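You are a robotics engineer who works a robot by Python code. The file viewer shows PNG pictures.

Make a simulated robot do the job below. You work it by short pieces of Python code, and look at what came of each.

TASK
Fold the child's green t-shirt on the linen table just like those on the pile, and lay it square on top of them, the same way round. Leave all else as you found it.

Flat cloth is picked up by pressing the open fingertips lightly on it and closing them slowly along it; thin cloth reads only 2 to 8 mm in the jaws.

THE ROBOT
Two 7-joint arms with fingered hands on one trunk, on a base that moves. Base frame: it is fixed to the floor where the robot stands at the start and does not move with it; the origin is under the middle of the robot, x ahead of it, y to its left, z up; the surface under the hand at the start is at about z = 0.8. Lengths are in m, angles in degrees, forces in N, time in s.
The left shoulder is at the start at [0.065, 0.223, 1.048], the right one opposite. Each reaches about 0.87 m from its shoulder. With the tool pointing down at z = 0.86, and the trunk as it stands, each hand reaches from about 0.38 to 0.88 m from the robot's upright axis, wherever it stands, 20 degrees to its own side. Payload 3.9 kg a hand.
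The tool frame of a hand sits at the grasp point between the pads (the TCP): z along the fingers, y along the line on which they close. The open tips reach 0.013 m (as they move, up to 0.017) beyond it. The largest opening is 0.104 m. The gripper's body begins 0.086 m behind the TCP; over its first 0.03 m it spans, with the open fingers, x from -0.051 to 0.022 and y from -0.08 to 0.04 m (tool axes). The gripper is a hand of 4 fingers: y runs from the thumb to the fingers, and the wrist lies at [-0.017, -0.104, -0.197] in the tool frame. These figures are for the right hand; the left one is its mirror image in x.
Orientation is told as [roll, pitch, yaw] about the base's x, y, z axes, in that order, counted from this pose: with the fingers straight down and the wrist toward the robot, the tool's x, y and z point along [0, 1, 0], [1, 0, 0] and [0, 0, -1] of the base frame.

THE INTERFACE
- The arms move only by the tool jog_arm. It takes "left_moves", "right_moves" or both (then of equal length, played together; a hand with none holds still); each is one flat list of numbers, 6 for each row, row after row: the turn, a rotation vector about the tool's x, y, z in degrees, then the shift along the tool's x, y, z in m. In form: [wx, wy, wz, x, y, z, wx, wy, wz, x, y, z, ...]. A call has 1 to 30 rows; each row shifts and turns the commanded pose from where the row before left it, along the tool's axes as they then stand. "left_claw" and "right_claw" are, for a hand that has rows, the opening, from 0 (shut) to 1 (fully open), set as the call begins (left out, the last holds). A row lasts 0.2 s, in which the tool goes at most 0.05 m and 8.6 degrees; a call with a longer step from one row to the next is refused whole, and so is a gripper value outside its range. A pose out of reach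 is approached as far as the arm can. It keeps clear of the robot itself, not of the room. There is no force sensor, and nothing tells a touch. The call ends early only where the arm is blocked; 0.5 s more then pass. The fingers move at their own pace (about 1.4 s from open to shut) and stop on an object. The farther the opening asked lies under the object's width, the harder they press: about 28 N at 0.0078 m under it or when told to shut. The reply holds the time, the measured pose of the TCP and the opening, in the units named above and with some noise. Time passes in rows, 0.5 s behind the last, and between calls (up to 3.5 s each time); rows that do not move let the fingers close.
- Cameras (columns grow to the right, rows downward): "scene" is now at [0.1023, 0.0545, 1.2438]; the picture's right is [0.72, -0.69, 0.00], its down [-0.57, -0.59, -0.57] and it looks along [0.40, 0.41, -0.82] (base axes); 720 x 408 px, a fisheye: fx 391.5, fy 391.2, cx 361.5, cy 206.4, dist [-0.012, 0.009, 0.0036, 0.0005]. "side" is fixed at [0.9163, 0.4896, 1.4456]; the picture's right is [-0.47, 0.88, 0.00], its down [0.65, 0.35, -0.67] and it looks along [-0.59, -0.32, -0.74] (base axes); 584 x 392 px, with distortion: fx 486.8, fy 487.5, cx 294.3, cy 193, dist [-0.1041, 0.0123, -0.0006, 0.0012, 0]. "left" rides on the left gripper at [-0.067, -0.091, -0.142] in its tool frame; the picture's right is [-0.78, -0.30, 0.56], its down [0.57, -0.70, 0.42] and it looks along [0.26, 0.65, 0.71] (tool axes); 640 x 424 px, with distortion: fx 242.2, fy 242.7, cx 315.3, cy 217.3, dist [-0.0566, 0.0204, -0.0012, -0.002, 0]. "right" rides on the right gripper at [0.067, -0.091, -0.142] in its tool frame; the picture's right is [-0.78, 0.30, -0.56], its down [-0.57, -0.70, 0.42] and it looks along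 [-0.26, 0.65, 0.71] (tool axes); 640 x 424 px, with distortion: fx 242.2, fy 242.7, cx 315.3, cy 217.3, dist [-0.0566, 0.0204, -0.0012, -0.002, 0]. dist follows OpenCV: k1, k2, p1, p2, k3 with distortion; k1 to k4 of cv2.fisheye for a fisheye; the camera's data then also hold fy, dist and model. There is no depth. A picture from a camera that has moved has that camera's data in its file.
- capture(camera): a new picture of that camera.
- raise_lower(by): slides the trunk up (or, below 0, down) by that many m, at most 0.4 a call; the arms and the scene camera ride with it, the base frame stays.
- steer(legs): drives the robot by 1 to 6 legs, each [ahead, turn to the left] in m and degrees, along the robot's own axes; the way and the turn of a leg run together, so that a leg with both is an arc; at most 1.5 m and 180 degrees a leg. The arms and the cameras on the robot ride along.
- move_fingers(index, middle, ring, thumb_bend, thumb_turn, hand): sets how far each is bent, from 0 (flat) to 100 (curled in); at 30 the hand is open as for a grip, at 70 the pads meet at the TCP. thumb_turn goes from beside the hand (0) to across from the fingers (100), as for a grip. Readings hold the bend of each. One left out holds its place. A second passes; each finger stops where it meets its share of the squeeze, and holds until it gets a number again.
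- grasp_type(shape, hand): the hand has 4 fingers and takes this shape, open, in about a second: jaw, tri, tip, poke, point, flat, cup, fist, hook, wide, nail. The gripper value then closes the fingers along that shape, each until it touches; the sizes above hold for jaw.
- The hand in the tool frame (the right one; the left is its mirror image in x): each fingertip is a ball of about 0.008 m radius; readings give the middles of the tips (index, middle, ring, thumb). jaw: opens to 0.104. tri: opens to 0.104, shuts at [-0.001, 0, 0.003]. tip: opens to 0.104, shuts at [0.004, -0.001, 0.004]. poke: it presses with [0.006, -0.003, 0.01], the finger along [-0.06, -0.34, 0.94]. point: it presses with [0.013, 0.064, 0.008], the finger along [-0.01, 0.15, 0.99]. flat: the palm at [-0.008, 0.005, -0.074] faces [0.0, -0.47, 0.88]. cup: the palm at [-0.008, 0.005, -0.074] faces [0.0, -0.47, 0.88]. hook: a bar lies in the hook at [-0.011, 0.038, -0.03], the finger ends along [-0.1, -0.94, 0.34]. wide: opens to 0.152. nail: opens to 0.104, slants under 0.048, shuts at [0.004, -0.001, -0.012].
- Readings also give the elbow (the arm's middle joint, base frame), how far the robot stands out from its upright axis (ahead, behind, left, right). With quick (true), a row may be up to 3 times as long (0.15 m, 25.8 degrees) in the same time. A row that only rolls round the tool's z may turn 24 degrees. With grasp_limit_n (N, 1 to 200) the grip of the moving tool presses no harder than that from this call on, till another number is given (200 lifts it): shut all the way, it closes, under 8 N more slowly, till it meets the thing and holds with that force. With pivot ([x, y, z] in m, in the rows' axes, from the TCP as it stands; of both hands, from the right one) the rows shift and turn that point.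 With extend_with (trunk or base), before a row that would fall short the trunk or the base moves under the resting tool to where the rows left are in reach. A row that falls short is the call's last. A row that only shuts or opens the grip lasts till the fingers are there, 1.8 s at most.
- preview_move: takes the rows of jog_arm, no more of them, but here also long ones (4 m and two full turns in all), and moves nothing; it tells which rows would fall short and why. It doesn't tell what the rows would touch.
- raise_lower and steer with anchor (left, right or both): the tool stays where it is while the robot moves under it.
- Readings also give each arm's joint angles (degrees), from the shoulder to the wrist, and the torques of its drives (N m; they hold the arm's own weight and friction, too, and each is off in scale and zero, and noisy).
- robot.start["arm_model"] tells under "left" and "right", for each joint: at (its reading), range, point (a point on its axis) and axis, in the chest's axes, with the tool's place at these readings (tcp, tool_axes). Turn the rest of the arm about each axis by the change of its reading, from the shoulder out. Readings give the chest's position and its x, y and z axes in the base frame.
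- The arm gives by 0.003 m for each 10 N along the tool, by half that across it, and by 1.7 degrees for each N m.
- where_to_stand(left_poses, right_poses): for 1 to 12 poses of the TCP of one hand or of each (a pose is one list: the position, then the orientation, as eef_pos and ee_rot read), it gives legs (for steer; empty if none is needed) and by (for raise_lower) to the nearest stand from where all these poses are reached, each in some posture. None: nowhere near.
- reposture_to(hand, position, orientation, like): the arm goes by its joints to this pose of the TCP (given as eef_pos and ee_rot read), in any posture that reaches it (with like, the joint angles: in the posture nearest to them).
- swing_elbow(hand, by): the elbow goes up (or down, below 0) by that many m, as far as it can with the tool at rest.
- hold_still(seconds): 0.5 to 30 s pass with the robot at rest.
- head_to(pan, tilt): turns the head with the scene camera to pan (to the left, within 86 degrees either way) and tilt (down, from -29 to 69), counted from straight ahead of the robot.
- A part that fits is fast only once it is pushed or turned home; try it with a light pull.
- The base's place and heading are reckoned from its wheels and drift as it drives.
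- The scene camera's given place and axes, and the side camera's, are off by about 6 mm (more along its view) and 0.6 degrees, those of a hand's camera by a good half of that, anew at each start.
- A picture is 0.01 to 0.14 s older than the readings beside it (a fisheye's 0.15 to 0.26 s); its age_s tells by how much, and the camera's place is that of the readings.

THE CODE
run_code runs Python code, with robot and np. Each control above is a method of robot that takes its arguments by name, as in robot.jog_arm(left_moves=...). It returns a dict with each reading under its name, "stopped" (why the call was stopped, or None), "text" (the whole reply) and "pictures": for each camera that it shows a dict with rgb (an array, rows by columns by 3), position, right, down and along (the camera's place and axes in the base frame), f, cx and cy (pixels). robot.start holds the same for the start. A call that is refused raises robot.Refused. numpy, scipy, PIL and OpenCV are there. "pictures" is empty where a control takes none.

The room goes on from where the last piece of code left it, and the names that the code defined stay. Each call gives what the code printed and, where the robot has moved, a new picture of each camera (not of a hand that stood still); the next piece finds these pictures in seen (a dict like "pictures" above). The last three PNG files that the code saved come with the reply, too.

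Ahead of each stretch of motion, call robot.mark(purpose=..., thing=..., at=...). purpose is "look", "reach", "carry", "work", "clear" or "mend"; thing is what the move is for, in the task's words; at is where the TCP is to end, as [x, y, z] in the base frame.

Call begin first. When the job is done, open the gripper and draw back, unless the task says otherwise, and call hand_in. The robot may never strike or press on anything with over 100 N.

Request:
begin()

```text
The code runs in /workdir/runs/start0.
t: 0.0
left_eef_pos: [0.3544, 0.4929, 0.9154]
left_ee_rot: [0.0, 0.1, 0.0]
left_gripper_width: 0.1038
left_shape: jaw
left_bend: [30.0, 30.0, 30.0, 30.0, 98.0]
left_fingertips: [[-0.012, 0.0588, 0.0032], [0.0114, 0.0593, 0.004], [0.0352, 0.0605, -0.0006], [0.0, -0.0604, 0.0007]]
left_joint angles: [-14.5, 42.6, 51.9, 135.8, 67.1, -103.4, 2.5]
left_joint torques: [3.65, 8.31, 4.64, 3.71, -0.66, 0.65, -0.06]
left_elbow: [0.0196, 0.4361, 0.8562]
right_eef_pos: [0.604, 0.0515, 1.0024]
right_ee_rot: [-0.1, -0.1, 0.0]
right_gripper_width: 0.1034
right_shape: jaw
right_bend: [30.0, 30.0, 30.0, 30.0, 98.0]
right_fingertips: [[0.0121, 0.0588, 0.0032], [-0.0115, 0.06, 0.0044], [-0.0358, 0.0589, -0.0007], [0.0006, -0.0603, 0.001]]
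right_joint angles: [100.0, 38.9, -67.5, 78.1, -109.1, 84.2, -119.6]
right_joint torques: [19.43, 5.03, 9.03, -0.79, 0.18, -0.16, -0.02]
right_elbow: [0.3628, -0.2771, 1.1527]
trunk travel left (down, up): [-0.5, 0.44]
robot x, y, heading: [0.0014, -0.0012, -0.1]
stands out: [0.681, 0.235, 0.545, 0.344]
chest position: [0.0007, 0.0006, 1.0472]
chest axes: [[1.0, 0.0, -0.0001], [0.0, 1.0, -0.0002], [0.0001, 0.0002, 1.0]]
head pan, tilt: [46.1, 55.2]
at 0 s; pictures: scene, right, left, side
```

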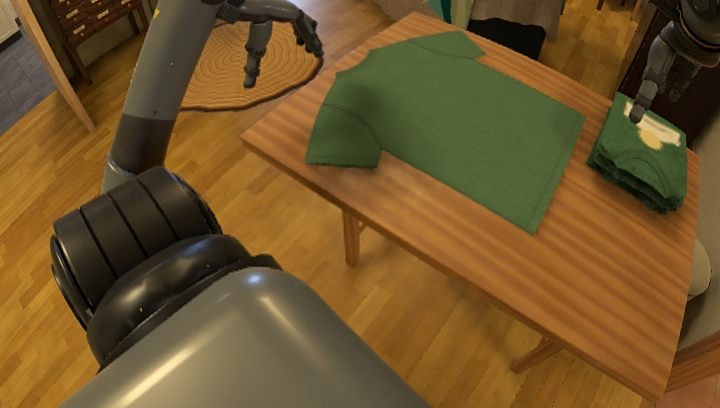

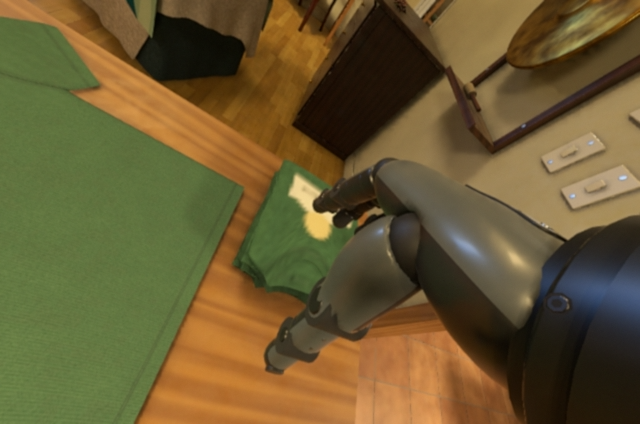

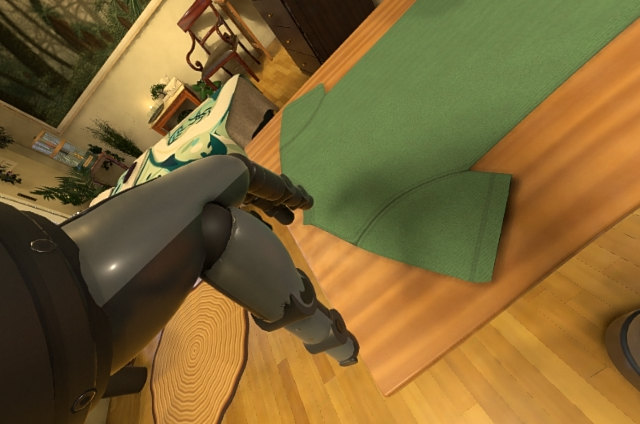

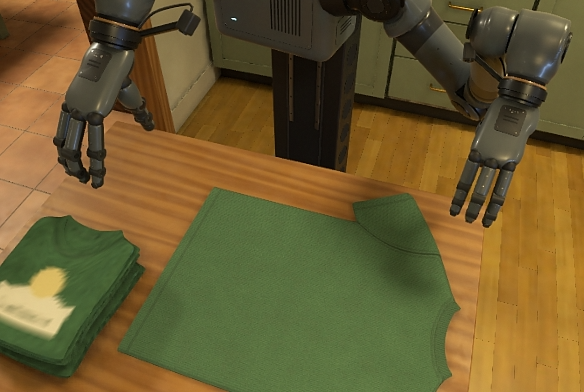

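```python
import numpy as np, cv2, json
from PIL import Image
S=robot.start
print(S.keys())
for k,p in S['pictures'].items():
    print(k,{a:(b if a!='rgb' else b.shape) for a,b in p.items()})
print(S['arm_model'])
for k in ['scene','side','right']:
    im=Image.fromarray(S['pictures'][k]['rgb']); im.resize((im.width*2,im.height*2),Image.LANCZOS).save(f'{k}.png')
```

```text
dict_keys(['stopped', 'text', 't', 'left_eef_pos', 'left_ee_rot', 'left_gripper_width', 'left_shape', 'left_bend', 'left_fingertips', 'left_joint angles', 'left_joint torques', 'left_elbow', 'right_eef_pos', 'right_ee_rot', 'right_gripper_width', 'right_shape', 'right_bend', 'right_fingertips', 'right_joint angles', 'right_joint torques', 'right_elbow', 'trunk travel left (down, up)', 'robot x, y, heading', 'stands out', 'chest position', 'chest axes', 'head pan, tilt', 'pictures', 'arm_model'])
scene {'position': array([0.1023, 0.0545, 1.2438]), 'right': array([ 0.7206, -0.6933,  0.    ]), 'down': array([-0.5694, -0.5918, -0.5706]), 'along': array([ 0.3957,  0.4112, -0.8212]), 'f': 391.5, 'cx': 361.5, 'cy': 206.4, 'fy': 391.2, 'dist': array([-0.012 ,  0.009 ,  0.0036,  0.0005]), 'model': 'fisheye', 'age_s': 0.191, 'rgb': (408, 720, 3)}
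right {'position': array([0.5132, 0.1178, 1.1448]), 'right': array([ 0.2955, -0.7758,  0.5575]), 'down': array([-0.7016, -0.5723, -0.4246]), 'along': array([ 0.6484, -0.2656, -0.7134]), 'f': 242.2, 'cx': 315.3, 'cy': 217.3, 'fy': 242.7, 'dist': array([-0.0566,  0.0204, -0.0012, -0.002 ,  0.    ]), 'model': 'radial', 'age_s': 0.04, 'rgb': (424, 640, 3)}
left {'position': array([0.2616, 0.4252, 1.0575]), 'right': array([-0.2968, -0.7762, -0.5564]), 'down': array([-0.7009,  0.5727, -0.4251]), 'along': array([ 0.6486,  0.2638, -0.714 ]), 'f': 242.2, 'cx': 315.3, 'cy': 217.3, 'fy': 242.7, 'dist': array([-0.0566,  0.0204, -0.0012, -0.002 ,  0.    ]), 'model': 'radial', 'age_s': 0.033, 'rgb': (424, 640, 3)}
side {'position': array([0.9163, 0.4896, 1.4456]), 'right': array([-0.4702,  0.8826,  0.    ]), 'down': array([ 0.6531,  0.348 , -0.6726]), 'along': array([-0.5936, -0.3162, -0.74  ]), 'f': 486.8, 'cx': 294.3, 'cy': 193.0, 'fy': 487.5, 'dist': array([-0.1041,  0.0123, -0.0006,  0.0012,  0.    ]), 'model': 'radial', 'age_s': 0.054, 'rgb': (392, 584, 3)}
{'left': {'at': [-14.49, 42.6, 51.95, 135.84, 67.1, -103.38, 2.46], 'range': [[-66.0, 170.0], [-23.0, 147.0], [-147.0, 147.0], [2.0, 144.0], [-164.0, 164.0], [-115.0, 115.0], [-172.0, 172.0]], 'point': [[0.0699, 0.1534, 0.0001], [0.0647, 0.2227, 0.0007], [0.0451, 0.2807, -0.0607], [0.0197, 0.4347, -0.193], [0.099, 0.4575, -0.1157], [0.2487, 0.5093, 0.0644], [0.2818, 0.5093, 0.0205]], 'axis': [[0.0, -0.9553, -0.2957], [0.9682, 0.074, -0.2389], [0.2259, -0.6685, 0.7086], [0.6963, -0.3979, -0.5974], [-0.6367, 0.0418, -0.77], [-0.0342, -0.9991, -0.026], [-0.6022, -0.0001, 0.7984]], 'slides': [False, False, False, False, False, False, False], 'tcp': [0.3532, 0.4925, -0.1321], 'tool_axes': [[-0.0001, 1.0, 0.0001], [1.0, 0.0001, 0.0004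], [0.0004, 0.0001, -1.0]]}, 'right': {'at': [100.02, 38.88, -67.46, 78.05, -109.13, 84.19, -119.58], 'range': [[-66.0, 170.0], [-23.0, 147.0], [-147.0, 147.0], [2.0, 144.0], [-164.0, 164.0], [-115.0, 115.0], [-172.0, 172.0]], 'point': [[0.0699, -0.1537, 0.0001], [0.0901, -0.2161, 0.0231], [0.1695, -0.2426, 0.046], [0.3627, -0.2761, 0.1042], [0.4371, -0.1965, 0.1343], [0.4994, 0.0344, 0.1519], [0.5325, 0.0344, 0.108]], 'axis': [[0.0, -0.9554, 0.2954], [0.1741, -0.2909, -0.9408], [0.915, -0.3054, 0.2637], [-0.3003, -0.0789, 0.9506], [0.453, 0.8652, 0.2149], [-0.6946, 0.4937, -0.5233], [0.6018, 0.0003, -0.7986]], 'slides': [False, False, False, False, False, False, False], 'tcp': [0.6038, 0.0513, -0.0446], 'tool_axes': [[-0.0002, 1.0, 0.0003], [1.0, 0.0002, 0.0], [0.0, 0.0003, -1.0]]}}
at 0 s; pictures: scene.png, side.png, right.png
```

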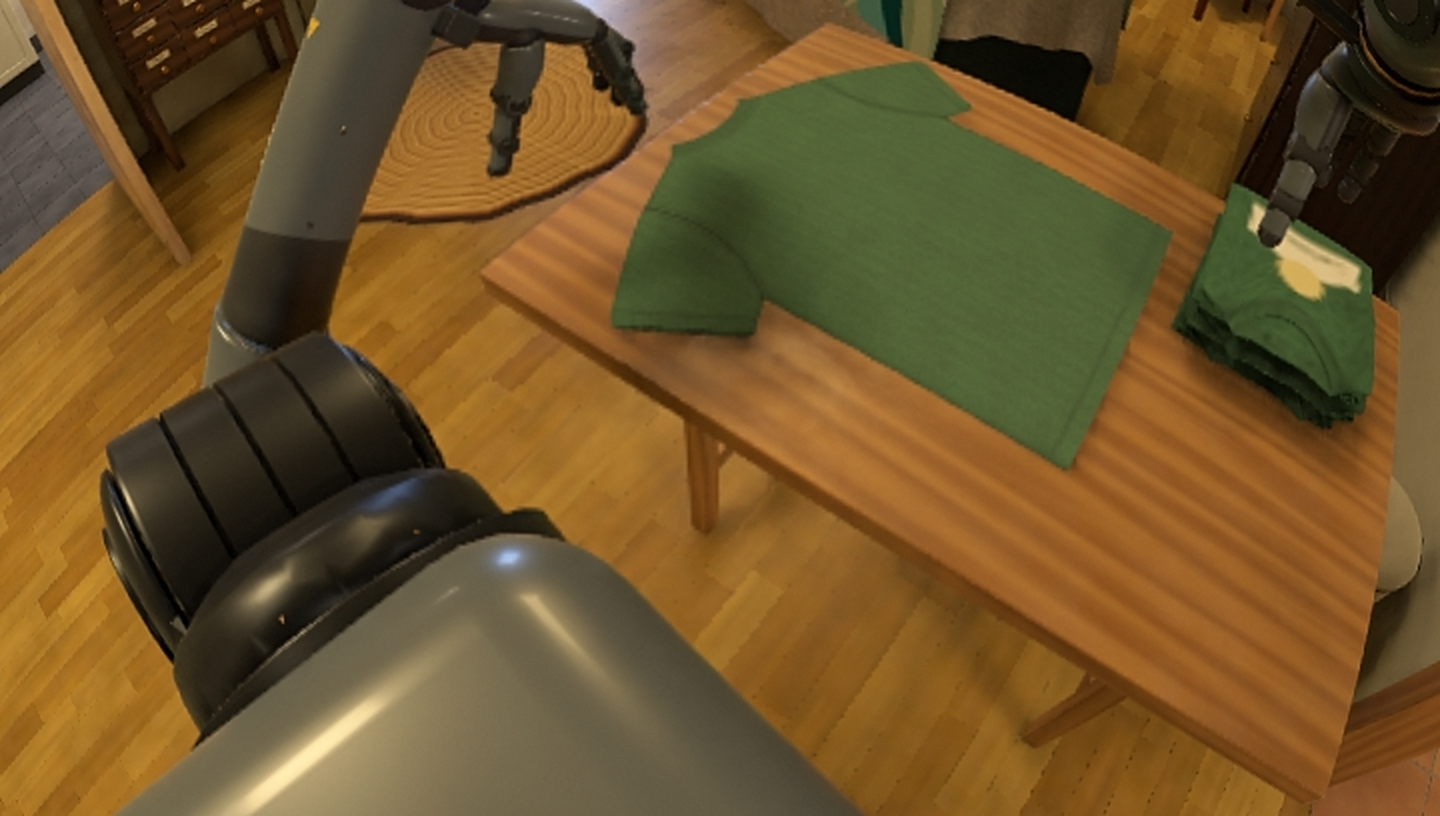

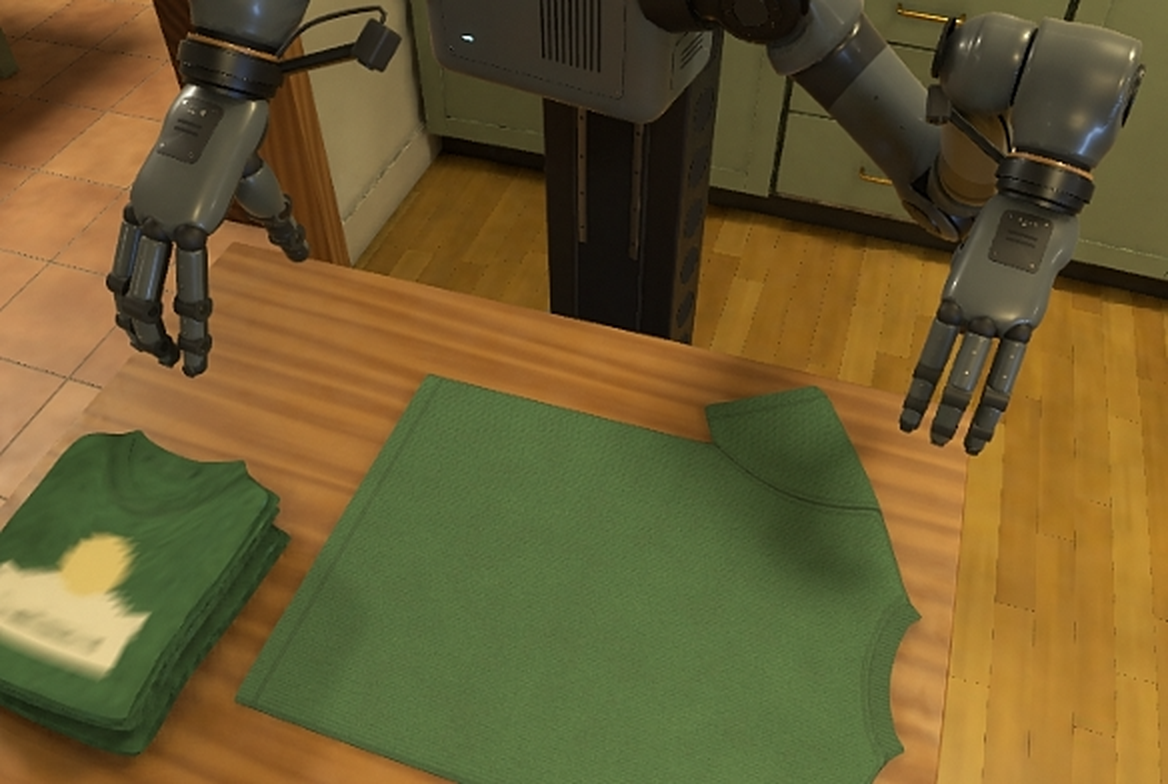

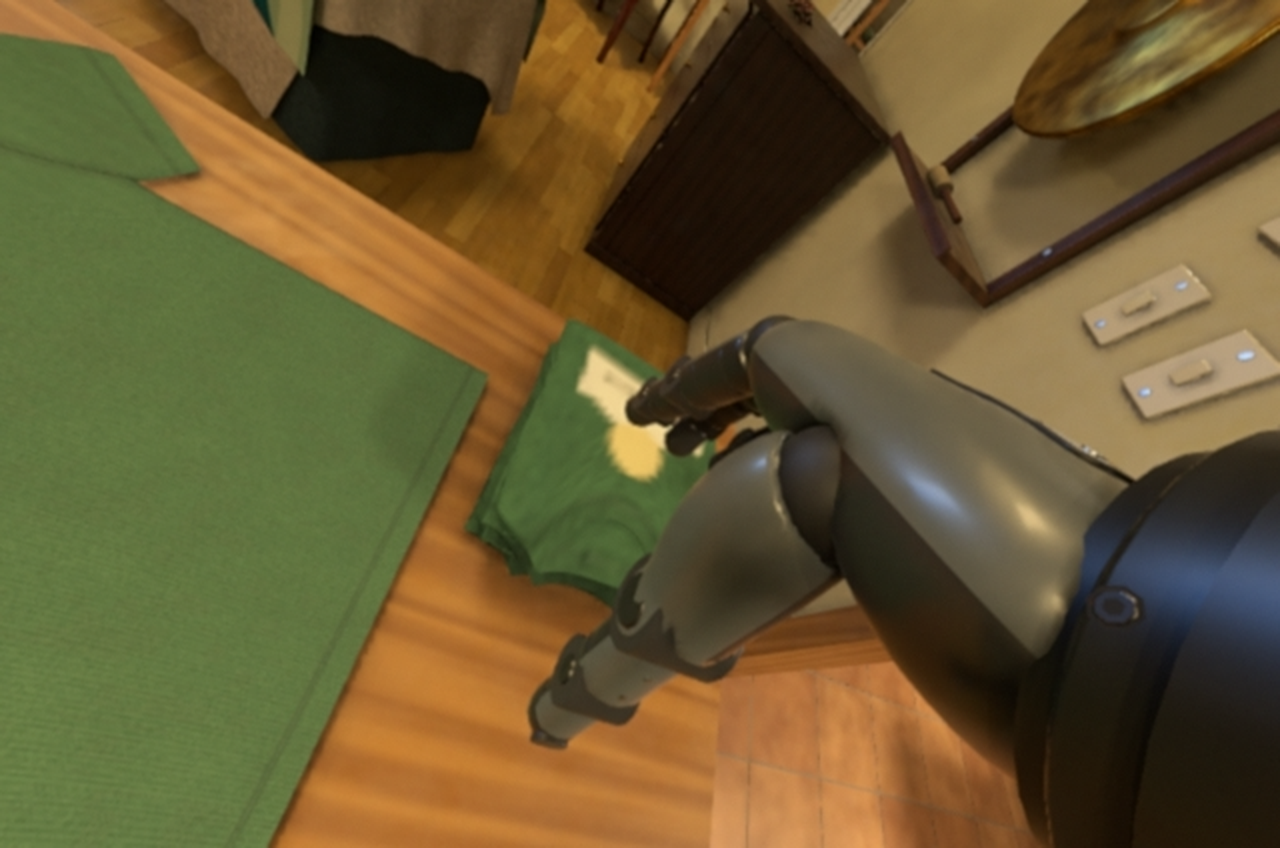

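```python
def Kof(p): return np.array([[p['f'],0,p['cx']],[0,p['fy'],p['cy']],[0,0,1.]])
def Rof(p): 
    R=np.array([p['right'],p['down'],p['along']],float); u,s,vt=np.linalg.svd(R); return u@vt
def ray(p,uv):
    uv=np.array(uv,float).reshape(-1,1,2)
    if p['model']=='fisheye': n=cv2.fisheye.undistortPoints(uv,Kof(p),np.array(p['dist']).reshape(4,1))
    else: n=cv2.undistortPointsIter(uv,Kof(p),np.array(p['dist']),None,None,(3,100,1e-9))
    n=n.reshape(-1,2); d=np.c_[n,np.ones(len(n))]@Rof(p)
    return d/np.linalg.norm(d,axis=1,keepdims=True)
def onz(p,uv,z):
    d=ray(p,uv); t=(z-p['position'][2])/d[:,2]; return p['position']+d*t[:,None]
def proj(p,P):
    P=np.array(P,float).reshape(-1,3); c=(P-p['position'])@Rof(p).T
    D=p['dist']
    if p['model']=='fisheye':
        r=np.hypot(c[:,0],c[:,1]); th=np.arctan2(r,c[:,2]); td=th*(1+D[0]*th**2+D[1]*th**4+D[2]*th**6+D[3]*th**8)
        x=c[:,0]/np.maximum(r,1e-9)*td; y=c[:,1]/np.maximum(r,1e-9)*td
    else:
        zz=np.maximum(c[:,2],1e-6); a=c[:,0]/zz; b=c[:,1]/zz; r2=a*a+b*b
        k=1+D[0]*r2+D[1]*r2**2+D[4]*r2**3
        x=a*k+2*D[2]*a*b+D[3]*(r2+2*a*a); y=b*k+D[2]*(r2+2*b*b)+2*D[3]*a*b
        bad=(c[:,2]<0.01)|(r2>5); x[bad]=1e3;y[bad]=1e3
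    return np.c_[x*p['f']+p['cx'],y*p['fy']+p['cy']]
def tri(obs):
    A=np.zeros((3,3));b=np.zeros(3)
    for p,uv in obs:
        d=ray(p,uv)[0];M=np.eye(3)-np.outer(d,d);A+=M;b+=M@p['position']
    X=np.linalg.solve(A,b)
    return X,[np.round(proj(p,X)[0]-uv,1) for p,uv in obs]
def ortho(p,z,xr=(0.15,0.95),yr=(-0.35,0.75),res=0.001,grid=True):
    xs=np.arange(xr[1],xr[0],-res); ys=np.arange(yr[1],yr[0],-res)
    X,Y=np.meshgrid(xs,ys,indexing='ij')
    uv=proj(p,np.c_[X.ravel(),Y.ravel(),np.full(X.size,z)]).astype(np.float32)
    im=cv2.remap(p['rgb'],uv[:,0].reshape(X.shape),uv[:,1].reshape(X.shape),cv2.INTER_CUBIC)
    im=np.ascontiguousarray(im)
    if grid:
        ov=im.copy()
        for x in np.arange(np.ceil(xr[0]/.05)*.05,xr[1],.05):
            r=int(round((xr[1]-x)/res)); cv2.line(ov,(0,r),(im.shape[1],r),(255,255,255),1); cv2.putText(im,f'{x:.2f}',(2,r-2),0,0.4,(255,255,0),1); cv2.putText(ov,f'{x:.2f}',(2,r-2),0,0.4,(255,255,0),1)
        for y in np.arange(np.ceil(yr[0]/.05)*.05,yr[1],.05):
            c=int(round((yr[1]-y)/res)); cv2.line(ov,(c,0),(c,im.shape[0]),(255,255,255),1); cv2.putText(im,f'{y:.2f}',(c+2,12),0,0.4,(255,255,0),1); cv2.putText(ov,f'{y:.2f}',(c+2,12),0,0.4,(255,255,0),1)
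        im=cv2.addWeighted(im,0.75,ov,0.25,0)
    return im
def save(im,n): Image.fromarray(im).save(n)
P0=S['pictures']
sc,sd,rc,lc=P0['scene'],P0['side'],P0['right'],P0['left']
h=lambda u,v:np.array([u/2-.25,v/2-.25])
pts={'hem near':[(sc,h(1069,467)),(sd,h(430,375))],
'hem far':[(sc,h(1173,233)),(sd,h(236,701)),(rc,h(487,374))],
'sleeve near low':[(sc,h(754,334)),(sd,h(705,406)),(lc,(511,174))],
'sleeve near up':[(sc,h(612,326)),(sd,h(818,386)),(lc,(492,282))],
'neck near':[(sc,h(672,147)),(sd,h(921,617))],
'neck far':[(sc,h(739,99)),(sd,h(904,751))],
'far sleeve low':[(sc,h(971,109)),(rc,h(200,172))],
'far sleeve up':[(sc,h(921,61)),(rc,h(113,54)),(lc,(323,84))],
'far armpit':[(sc,h(948,118)),(rc,h(139,182))],
'near armpit':[(sc,h(763,300)),(sd,h(712,443)),(lc,(470,170))],
'table near left':[(sc,h(482,272)),(lc,(386,396))],
'table near right':[(sc,h(1330,795)),(sd,h(232,241))],
}
for k,o in pts.items():
    X,e=tri(o); print(k,X.round(4),e)
save(ortho(sc,0.8),'a.png');save(ortho(sd,0.8),'b.png');save(ortho(rc,0.8),'c.png')
```

```text
hem near [0.4561 0.0772 0.802 ] [array([-2.3, -0.4]), array([-1.8, -0.4])]
hem far [0.7823 0.1314 0.7997] [array([-2. , -1.2]), array([-2.1, -0.1]), array([0.6, 1.5])]
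sleeve near low [0.3795 0.3136 0.8066] [array([-1.6, -2.1]), array([-2.3,  0.5]), array([1.9, 1.7])]
sleeve near up [0.3081 0.393  0.8048] [array([-1.8, -0.9]), array([-2.1,  0.3]), array([-0.8,  0.8])]
neck near [0.4928 0.538  0.8025] [array([-2.4, -1.1]), array([-3.4,  1. ])]
neck far [0.5992 0.5555 0.8032] [array([-2.6, -1.1]), array([-4.3,  0.9])]
far sleeve low [0.7745 0.3765 0.8079] [array([-0.5, -0.9]), array([1.2, 1.7])]
far sleeve up [0.7397 0.4058 0.8548] [array([8.1, 3.5]), array([-11.7,  19.5]), array([-15.3,  -5. ])]
far armpit [0.7363 0.3822 0.8093] [array([-0.7, -1.3]), array([2.1, 2.6])]
near armpit [0.4112 0.3343 0.8032] [array([-1.3, -1.7]), array([-2.2,  0.2]), array([0.7, 1.8])]
table near left [0.2695 0.524  0.7971] [array([-1.7,  0.2]), array([ 0.2, -3.7])]
table near right [ 0.3913 -0.2223  0.7987] [array([-1.7, -0.2]), array([-1. , -0.7])]
at 0 s; pictures: a.png, b.png, c.png
```

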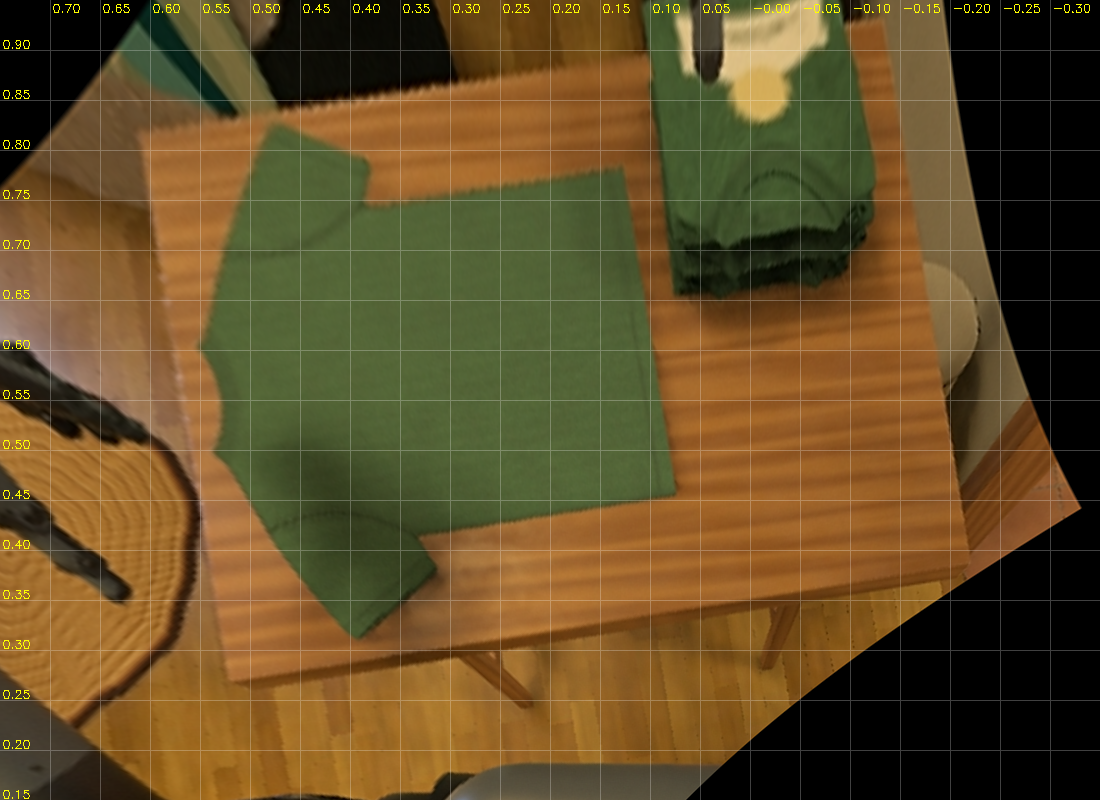

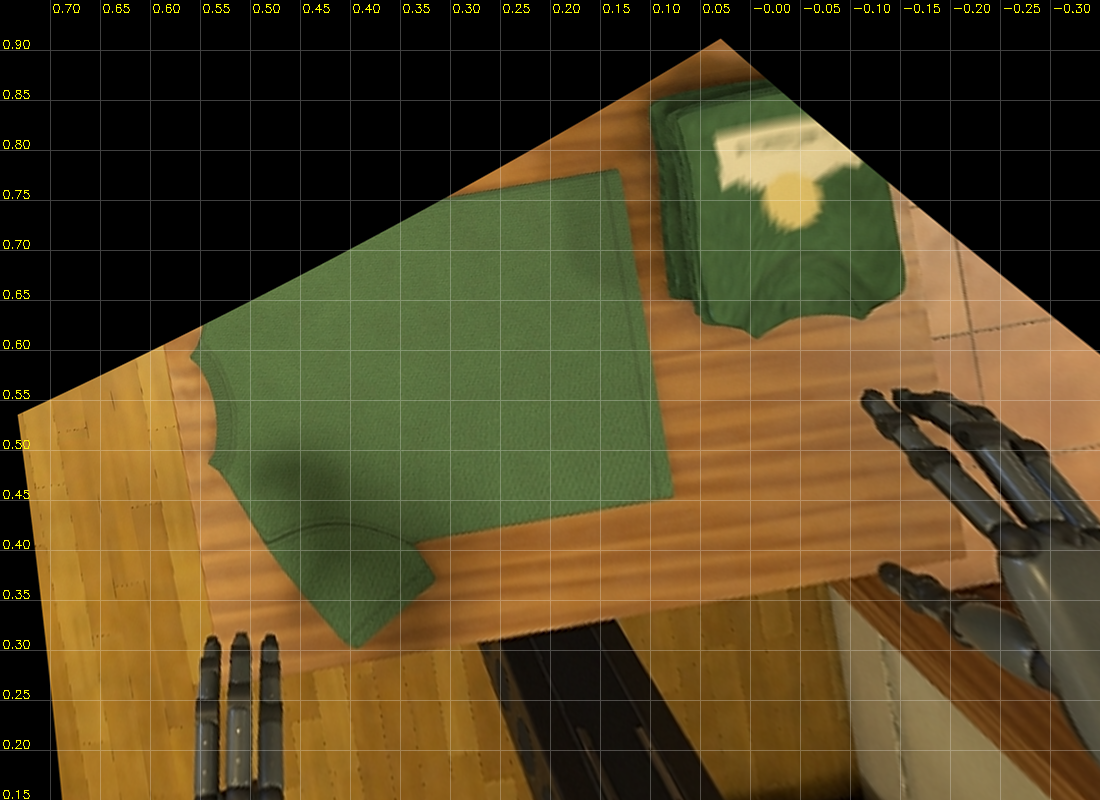

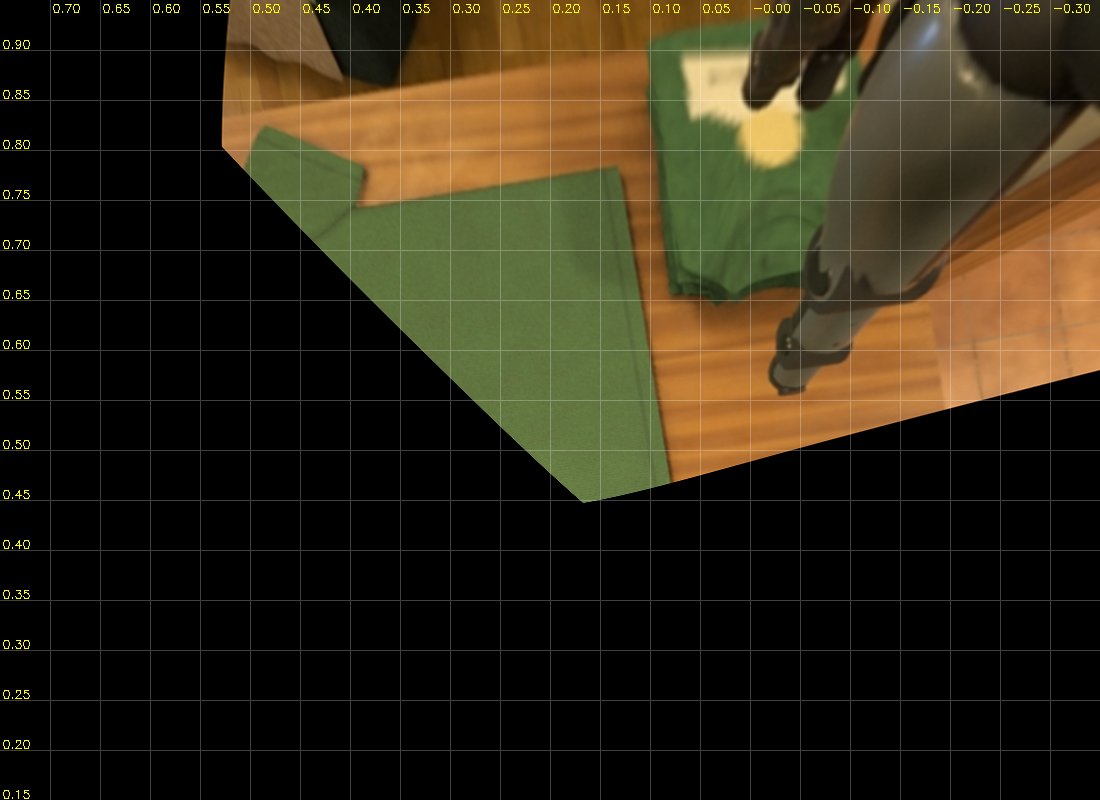

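```python
def cap(cam,n=1):
    ims=[]
    for i in range(n):
        r=robot.capture(camera=cam); p=r['pictures'][cam]; ims.append(p['rgb'].astype(np.float32))
    p=dict(p); p['rgb']=np.clip(np.mean(ims,0),0,255).round().astype(np.uint8); return p
def crop(p,box,s=6,gam=0.7):
    im=p['rgb'][box[1]:box[3],box[0]:box[2]].astype(np.float32)/255
    im=(im**gam*255).astype(np.uint8)
    return cv2.resize(im,None,fx=s,fy=s,interpolation=cv2.INTER_CUBIC)
sc=cap('scene',6);sd=cap('side',6);rc=cap('right',6);lc=cap('left',4)
save(crop(sc,(570,80,710,230),7,0.6),'a.png');save(crop(sd,(0,200,170,392),6,0.6),'b.png');save(crop(rc,(220,145,380,320),6,0.6),'c.png')
```

```text
at 0 s; pictures: a.png, b.png, c.png
```

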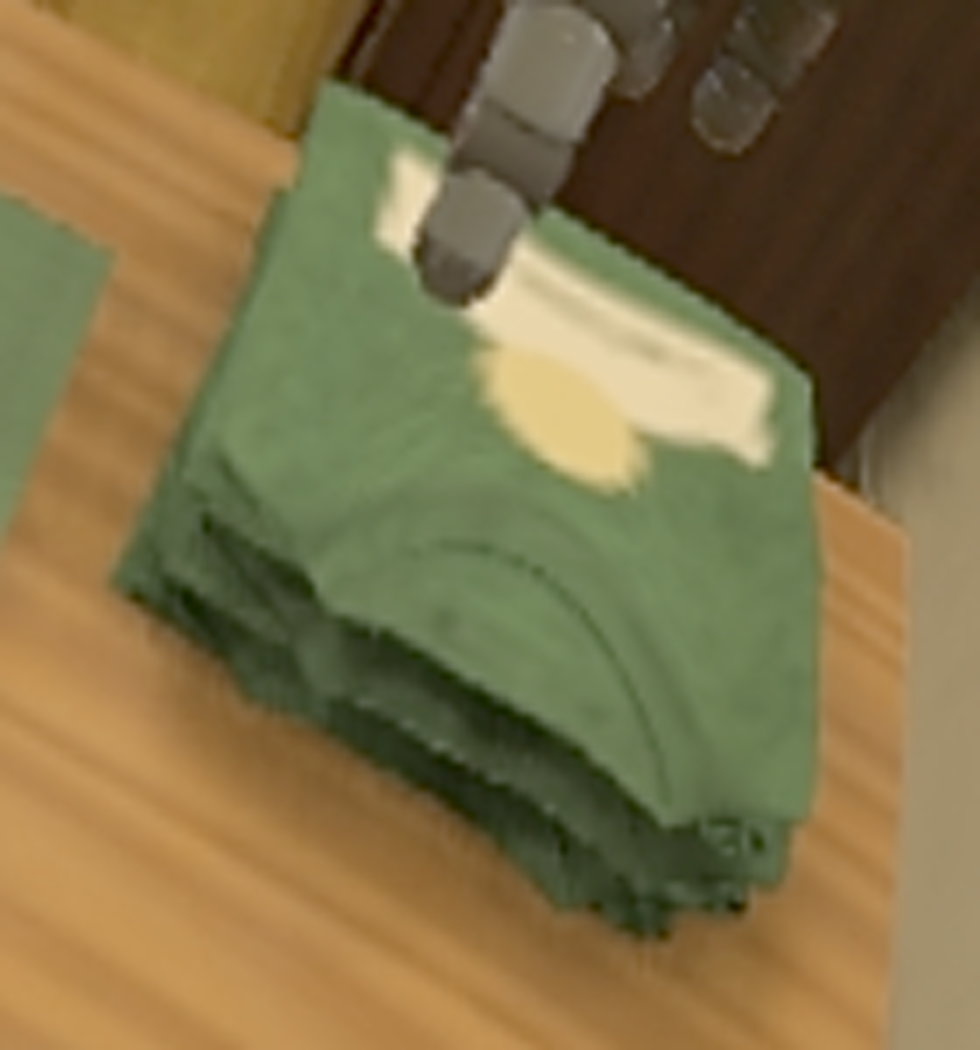

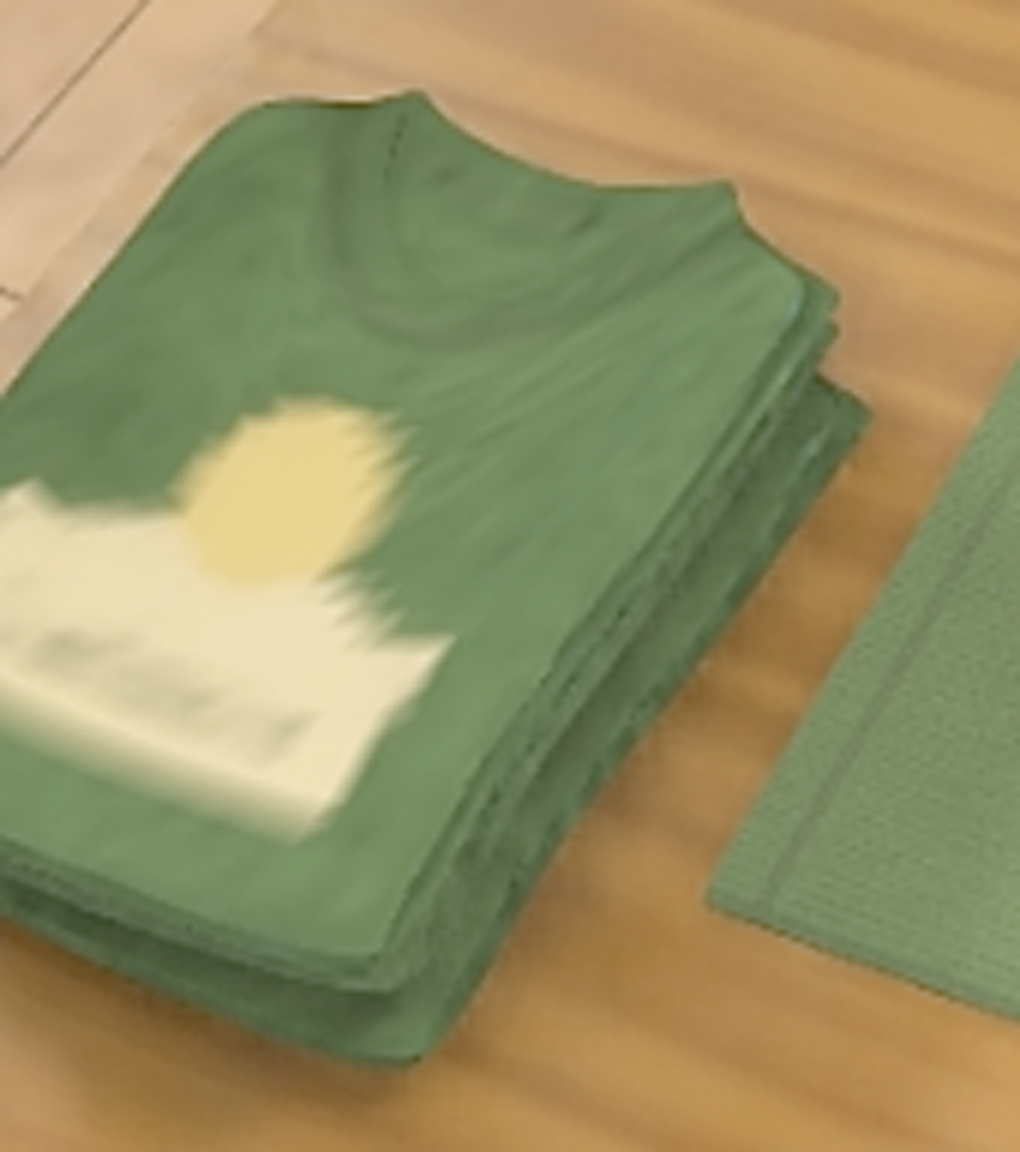

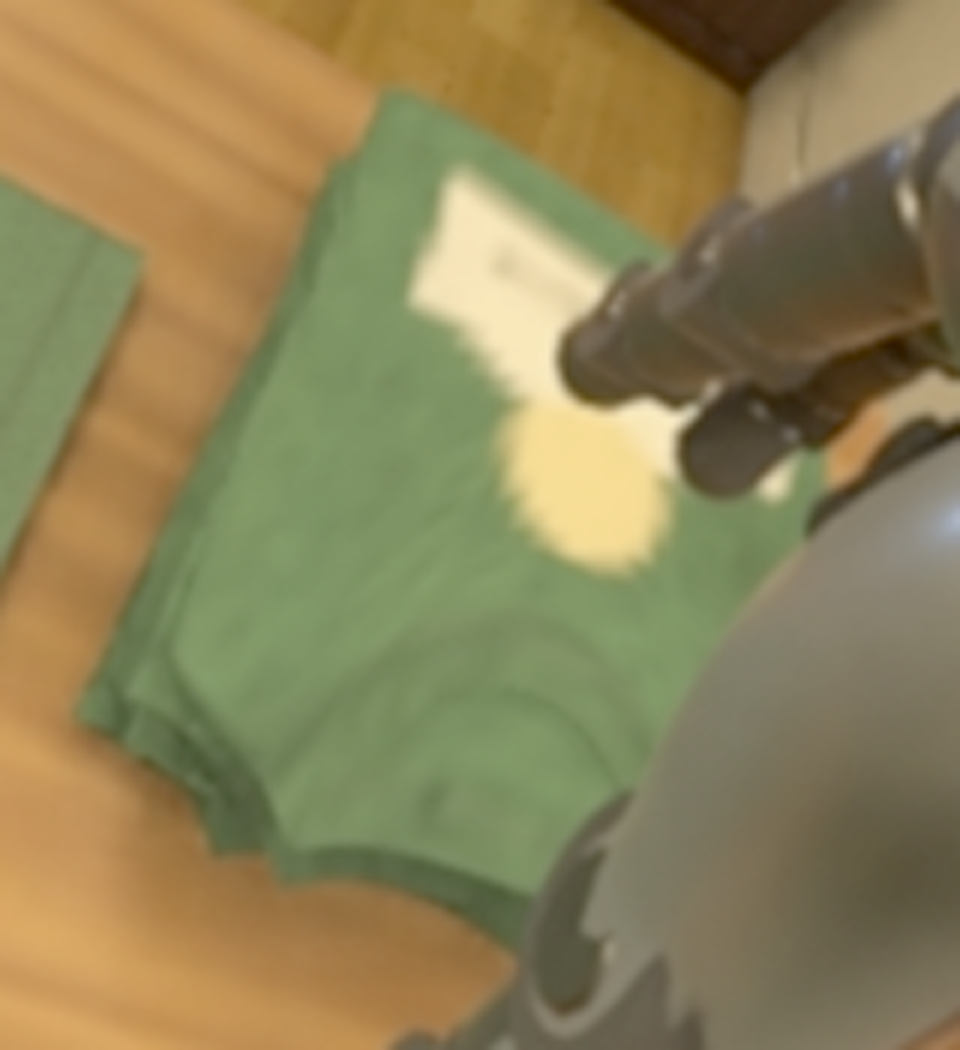

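```python
A=lambda u,v:np.array([570+(u+.5)/7-.5,80+(v+.5)/7-.5])
B=lambda u,v:np.array([0+(u+.5)/6-.5,200+(v+.5)/6-.5])
C=lambda u,v:np.array([220+(u+.5)/6-.5,145+(v+.5)/6-.5])
pp={'sun':[(sc,A(562,415)),(sd,B(292,492)),(rc,C(585,480))],
'print far left':[(sc,A(402,148)),(sd,B(305,835)),(rc,C(458,168))],
'print near left':[(sc,A(378,238)),(sd,B(455,636)),(rc,C(410,298))],
'print near right':[(sc,A(765,466)),(sd,B(30,482)),(rc,C(778,500))],
'top far left':[(sc,A(328,80)),(sd,B(372,955)),(rc,C(392,90))],
'neck left':[(sc,A(325,605)),(sd,B(730,183)),(rc,C(280,830))],
'neck right':[(sc,A(672,825)),(sd,B(418,92))],
'top near left':[(sc,A(218,445)),(sd,B(803,285)),(rc,C(170,650))],
'top near right':[(sc,A(808,818)),(sd,B(250,108))],
'bottom near left':[(sc,A(113,580)),(sd,B(872,412)),(rc,C(78,715))],
'bottom far left':[(sc,A(278,190)),(sd,B(420,1060)),(rc,C(335,160))],
}
O=np.array([0.619,0.104]); an=np.radians(9.4); ev=np.array([np.cos(an),np.sin(an)]); eu=np.array([-np.sin(an),np.cos(an)])
def vu(P): P=np.asarray(P)[...,:2]-O; return np.stack([P@ev,P@eu],-1)
def W(v,u,z): return np.r_[O+v*ev+u*eu,z]
for k,o in pp.items():
    X,e=tri(o); print(k,X.round(4),vu(X).round(3),e)
print('legs',onz(sc,[h(704,530),h(1030,742)],0), vu(onz(sc,[h(704,530),h(1030,742)],0)))
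print('table corners',vu(onz(sc,[h(482,272),h(1330,795),h(828,23),h(1398,310)],0.798)))
save(crop(lc,(330,130,540,310),5,0.7),'a.png');save(crop(sd,(330,170,490,392),5,0.7),'b.png');save(crop(sc,(290,20,500,180),5,0.7),'c.png')
```

```text
sun [0.7639 0.001  0.8542] [ 0.126 -0.125] [array([-1.2, -1. ]), array([-1.8, -0.1]), array([-0.1,  1.4])]
print far left [0.8276 0.0751 0.8589] [ 0.201 -0.063] [array([-1. , -1.1]), array([-1.4,  0.1]), array([0.1, 1.5])]
print near left [0.7742 0.0685 0.8595] [ 0.147 -0.06 ] [array([-1.6, -1.3]), array([-2.2, -0.1]), array([0. , 1.8])]
print near right [ 0.7966 -0.0558  0.8609] [ 0.149 -0.187] [array([-1.5, -0.8]), array([-2.5, -0.7]), array([-0.3,  1.2])]
top far left [0.8403 0.1041 0.8558] [ 0.218 -0.036] [array([-1.5, -0.7]), array([-3. , -0.7]), array([-0.5,  1. ])]
neck left [0.6365 0.0322 0.8495] [ 0.006 -0.074] [array([-1.5, -1.3]), array([-0.5,  0.6]), array([1.6, 2. ])]
neck right [ 0.6525 -0.0696  0.8484] [ 0.005 -0.177] [array([-1.2,  0.1]), array([-1.1, -0.6])]
top near left [0.6553 0.074  0.8553] [ 0.031 -0.036] [array([-1.5, -1.3]), array([-1. ,  0.4]), array([1., 2.])]
top near right [ 0.6821 -0.1011  0.8549] [ 0.029 -0.213] [array([-1.1,  0.1]), array([-1.1, -0.6])]
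bottom near left [0.6548 0.0787 0.802 ] [ 0.031 -0.031] [array([-1.6, -0.8]), array([-1.7, -0. ]), array([0.2, 1.1])]
bottom far left [0.8475 0.1033 0.811 ] [ 0.225 -0.038] [array([-1.7, -1.1]), array([-2.9, -0.4]), array([-0.2,  1.4])]
legs [[ 0.50267158  0.5202341   0.        ]
 [ 0.60804501 -0.14682717  0.        ]] [[-0.04678455  0.42964443]
 [-0.05177448 -0.24566987]]
table corners [[-0.2747475   0.46835482]
 [-0.27643367 -0.28835749]
 [ 0.27981911  0.46887614]
 [ 0.27788503 -0.28480868]]
at 0 s; pictures: a.png, b.png, c.png
```

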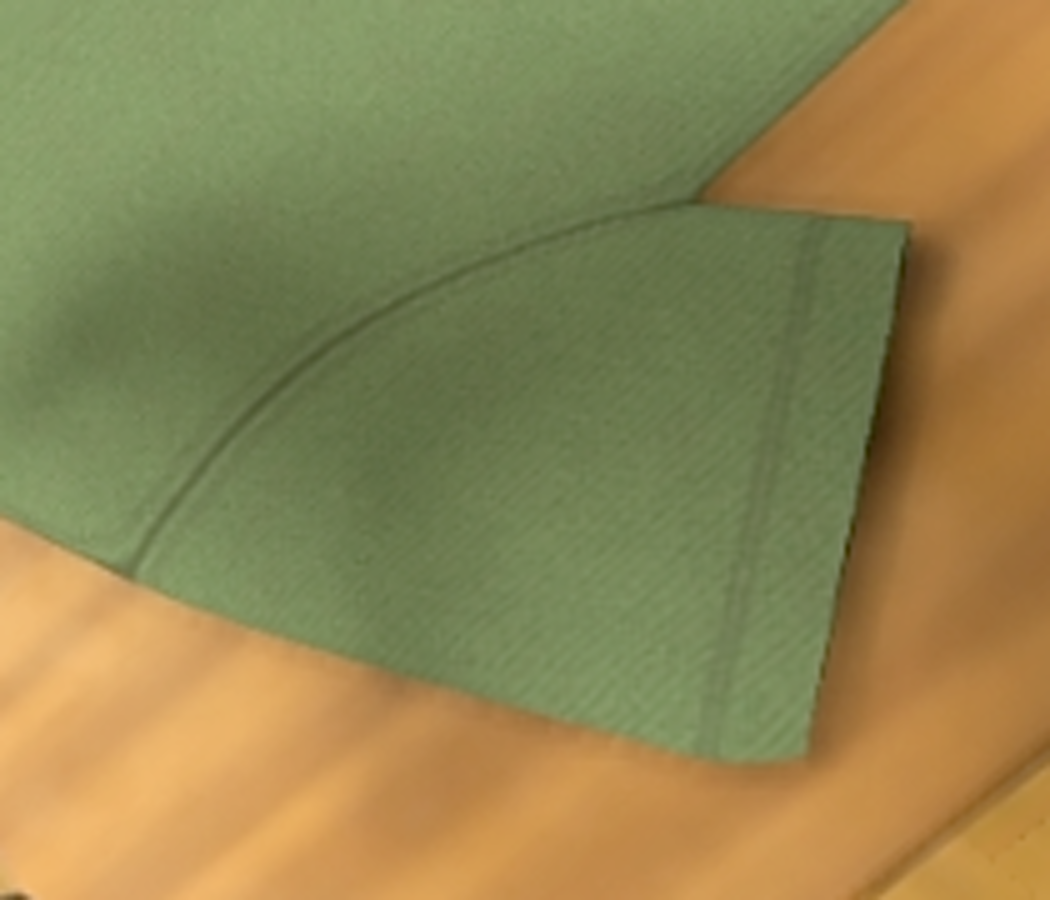

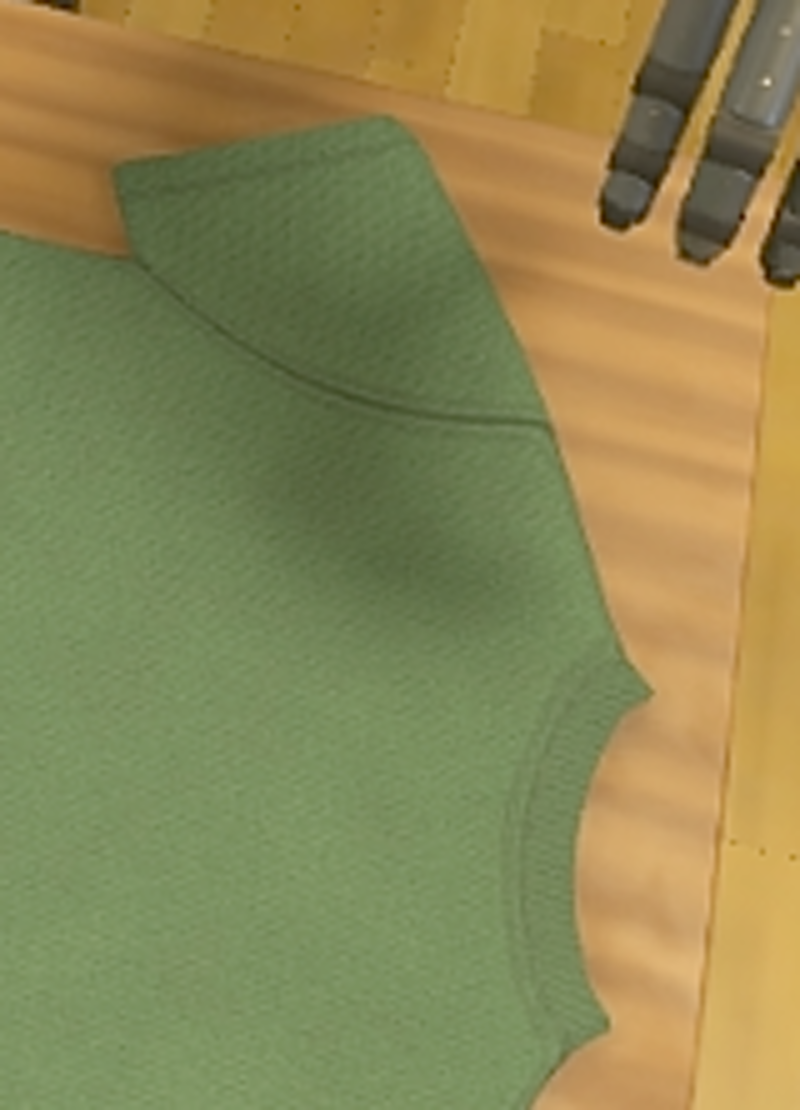

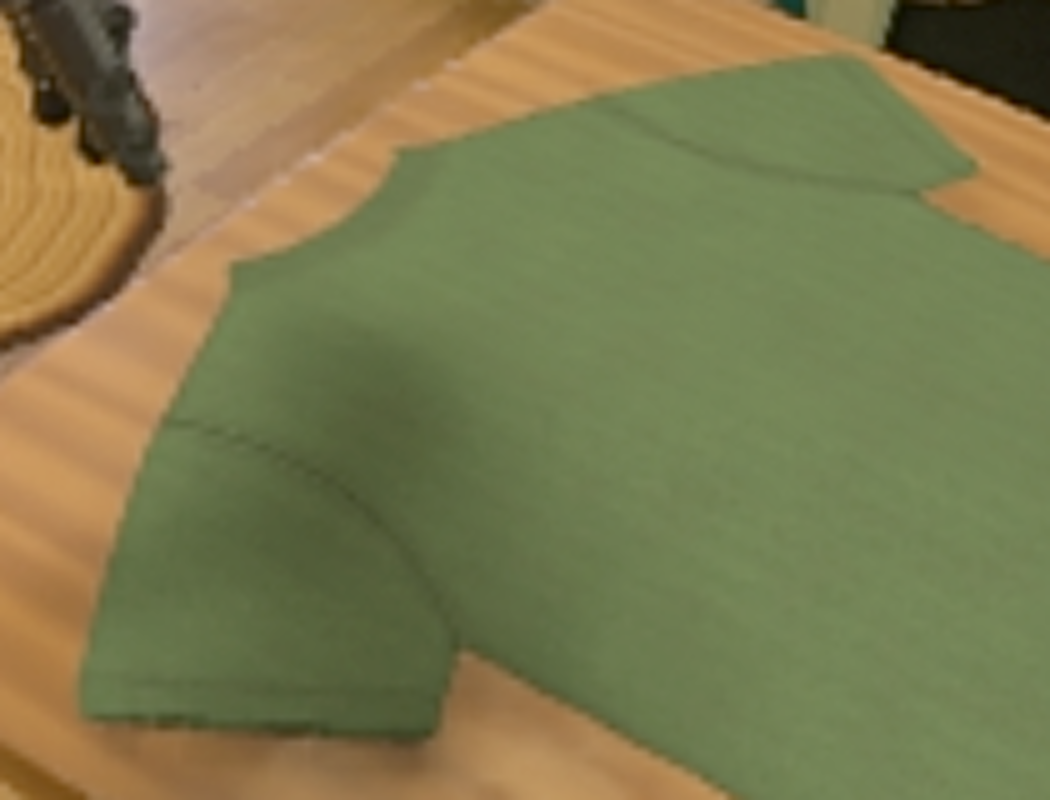

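```python
from scipy.spatial.transform import Rotation as Rot, Slerp
from scipy.optimize import least_squares
R0=np.array([[0,1,0],[1,0,0],[0,0,-1.]]).T
def Rrpy(e): return Rot.from_euler('xyz',e,degrees=True).as_matrix()@R0
def rpy(R): return Rot.from_matrix(R@R0.T).as_euler('xyz',degrees=True)
def Rv(ax,deg): ax=np.array(ax,float); return Rot.from_rotvec(ax/np.linalg.norm(ax)*np.radians(deg)).as_matrix()
AM=S['arm_model']
def fk(h,q):
    m=AM[h]; R=np.eye(3); t=np.zeros(3); pts=[]
    for i in range(7):
        p=np.array(m['point'][i]); pts.append(R@p+t)
        Ri=Rv(m['axis'][i],q[i]-m['at'][i]); t=t+R@(p-Ri@p); R=R@Ri
    return R@np.array(m['tcp'])+t, R@np.array(m['tool_axes']).T, np.array(pts)
for h_ in ['left','right']:
    p,R,pts=fk(h_,AM[h_]['at']); print(p,rpy(R),np.linalg.norm(pts[3]-pts[1]),np.linalg.norm(pts[5]-pts[3]),R.T@(pts[5]-p))
    q=np.array(AM[h_]['at']); 
    for e in [2,15,30,144]:
        q[3]=e; _,_,pts=fk(h_,q); print(e,np.linalg.norm(pts[5]-pts[1]))
def ik(h,p,R,chest,q0):
    cp,cR=chest; pl=cR.T@(p-cp); Rl=cR.T@R; rg=np.array(AM[h]['range'],float)
    def f(q):
        a,b,_=fk(h,q); return np.r_[(a-pl)*100,Rot.from_matrix(b@Rl.T).as_rotvec()*20,(q-q0)*0.001]
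    r=least_squares(f,np.clip(q0,rg[:,0]+3.1,rg[:,1]-3.1),bounds=(rg[:,0]+3,rg[:,1]-3))
    return r.x,np.linalg.norm(r.fun[:6])
print(robot.preview_move(right_moves=[0,0,40,0.1,0,0])['text'])
r=robot.where_to_stand(left_poses=[list(W(-.22,.32,.815))+[0,0,-48],list(W(.225,.30,.815))+[0,0,-24],list(W(.05,.32,.83))+[0,0,-110]],right_poses=[list(W(-.15,.04,.815))+[0,0,99],list(W(.15,.04,.815))+[0,0,99]])
print(r['text'])
save(crop(sc,(320,190,620,408),4,0.6),'a.png');save(crop(sd,(200,0,420,190),5,0.6),'b.png');save(crop(lc,(480,200,640,424),4,0.6),'c.png')
```

```text
[ 0.3532  0.4925 -0.1321] [ 0.00572843 -0.0229186   0.00572843] 0.290669382632571 0.35250662405123684 [ 0.0168301  -0.10441972 -0.19654012]
2 0.6348610332950371
15 0.642167929840251
30 0.6404469049077738
144 0.3079041191113179
[ 0.6038  0.0513 -0.0446] [ 1.71887330e-02 -1.71887321e-06  1.14591552e-02] 0.290668144109395 0.34259659951610727 [-0.01682017 -0.10440338 -0.19650507]
2 0.6329740658369556
15 0.6283981772791578
30 0.613167435954639
144 0.20822420170993278
every row is in reach
right fingertips at the last pose, as now bent (base frame): [[0.657, 0.123, 0.999], [0.643, 0.104, 0.998], [0.627, 0.087, 1.002], [0.558, 0.19, 1.001]]
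legs: [[0.0, 26.6], [0.3354, 0.0], [0.0, -26.6]]
by: 0.2
at 0 s; pictures: scene, side, a.png, b.png, c.png
```

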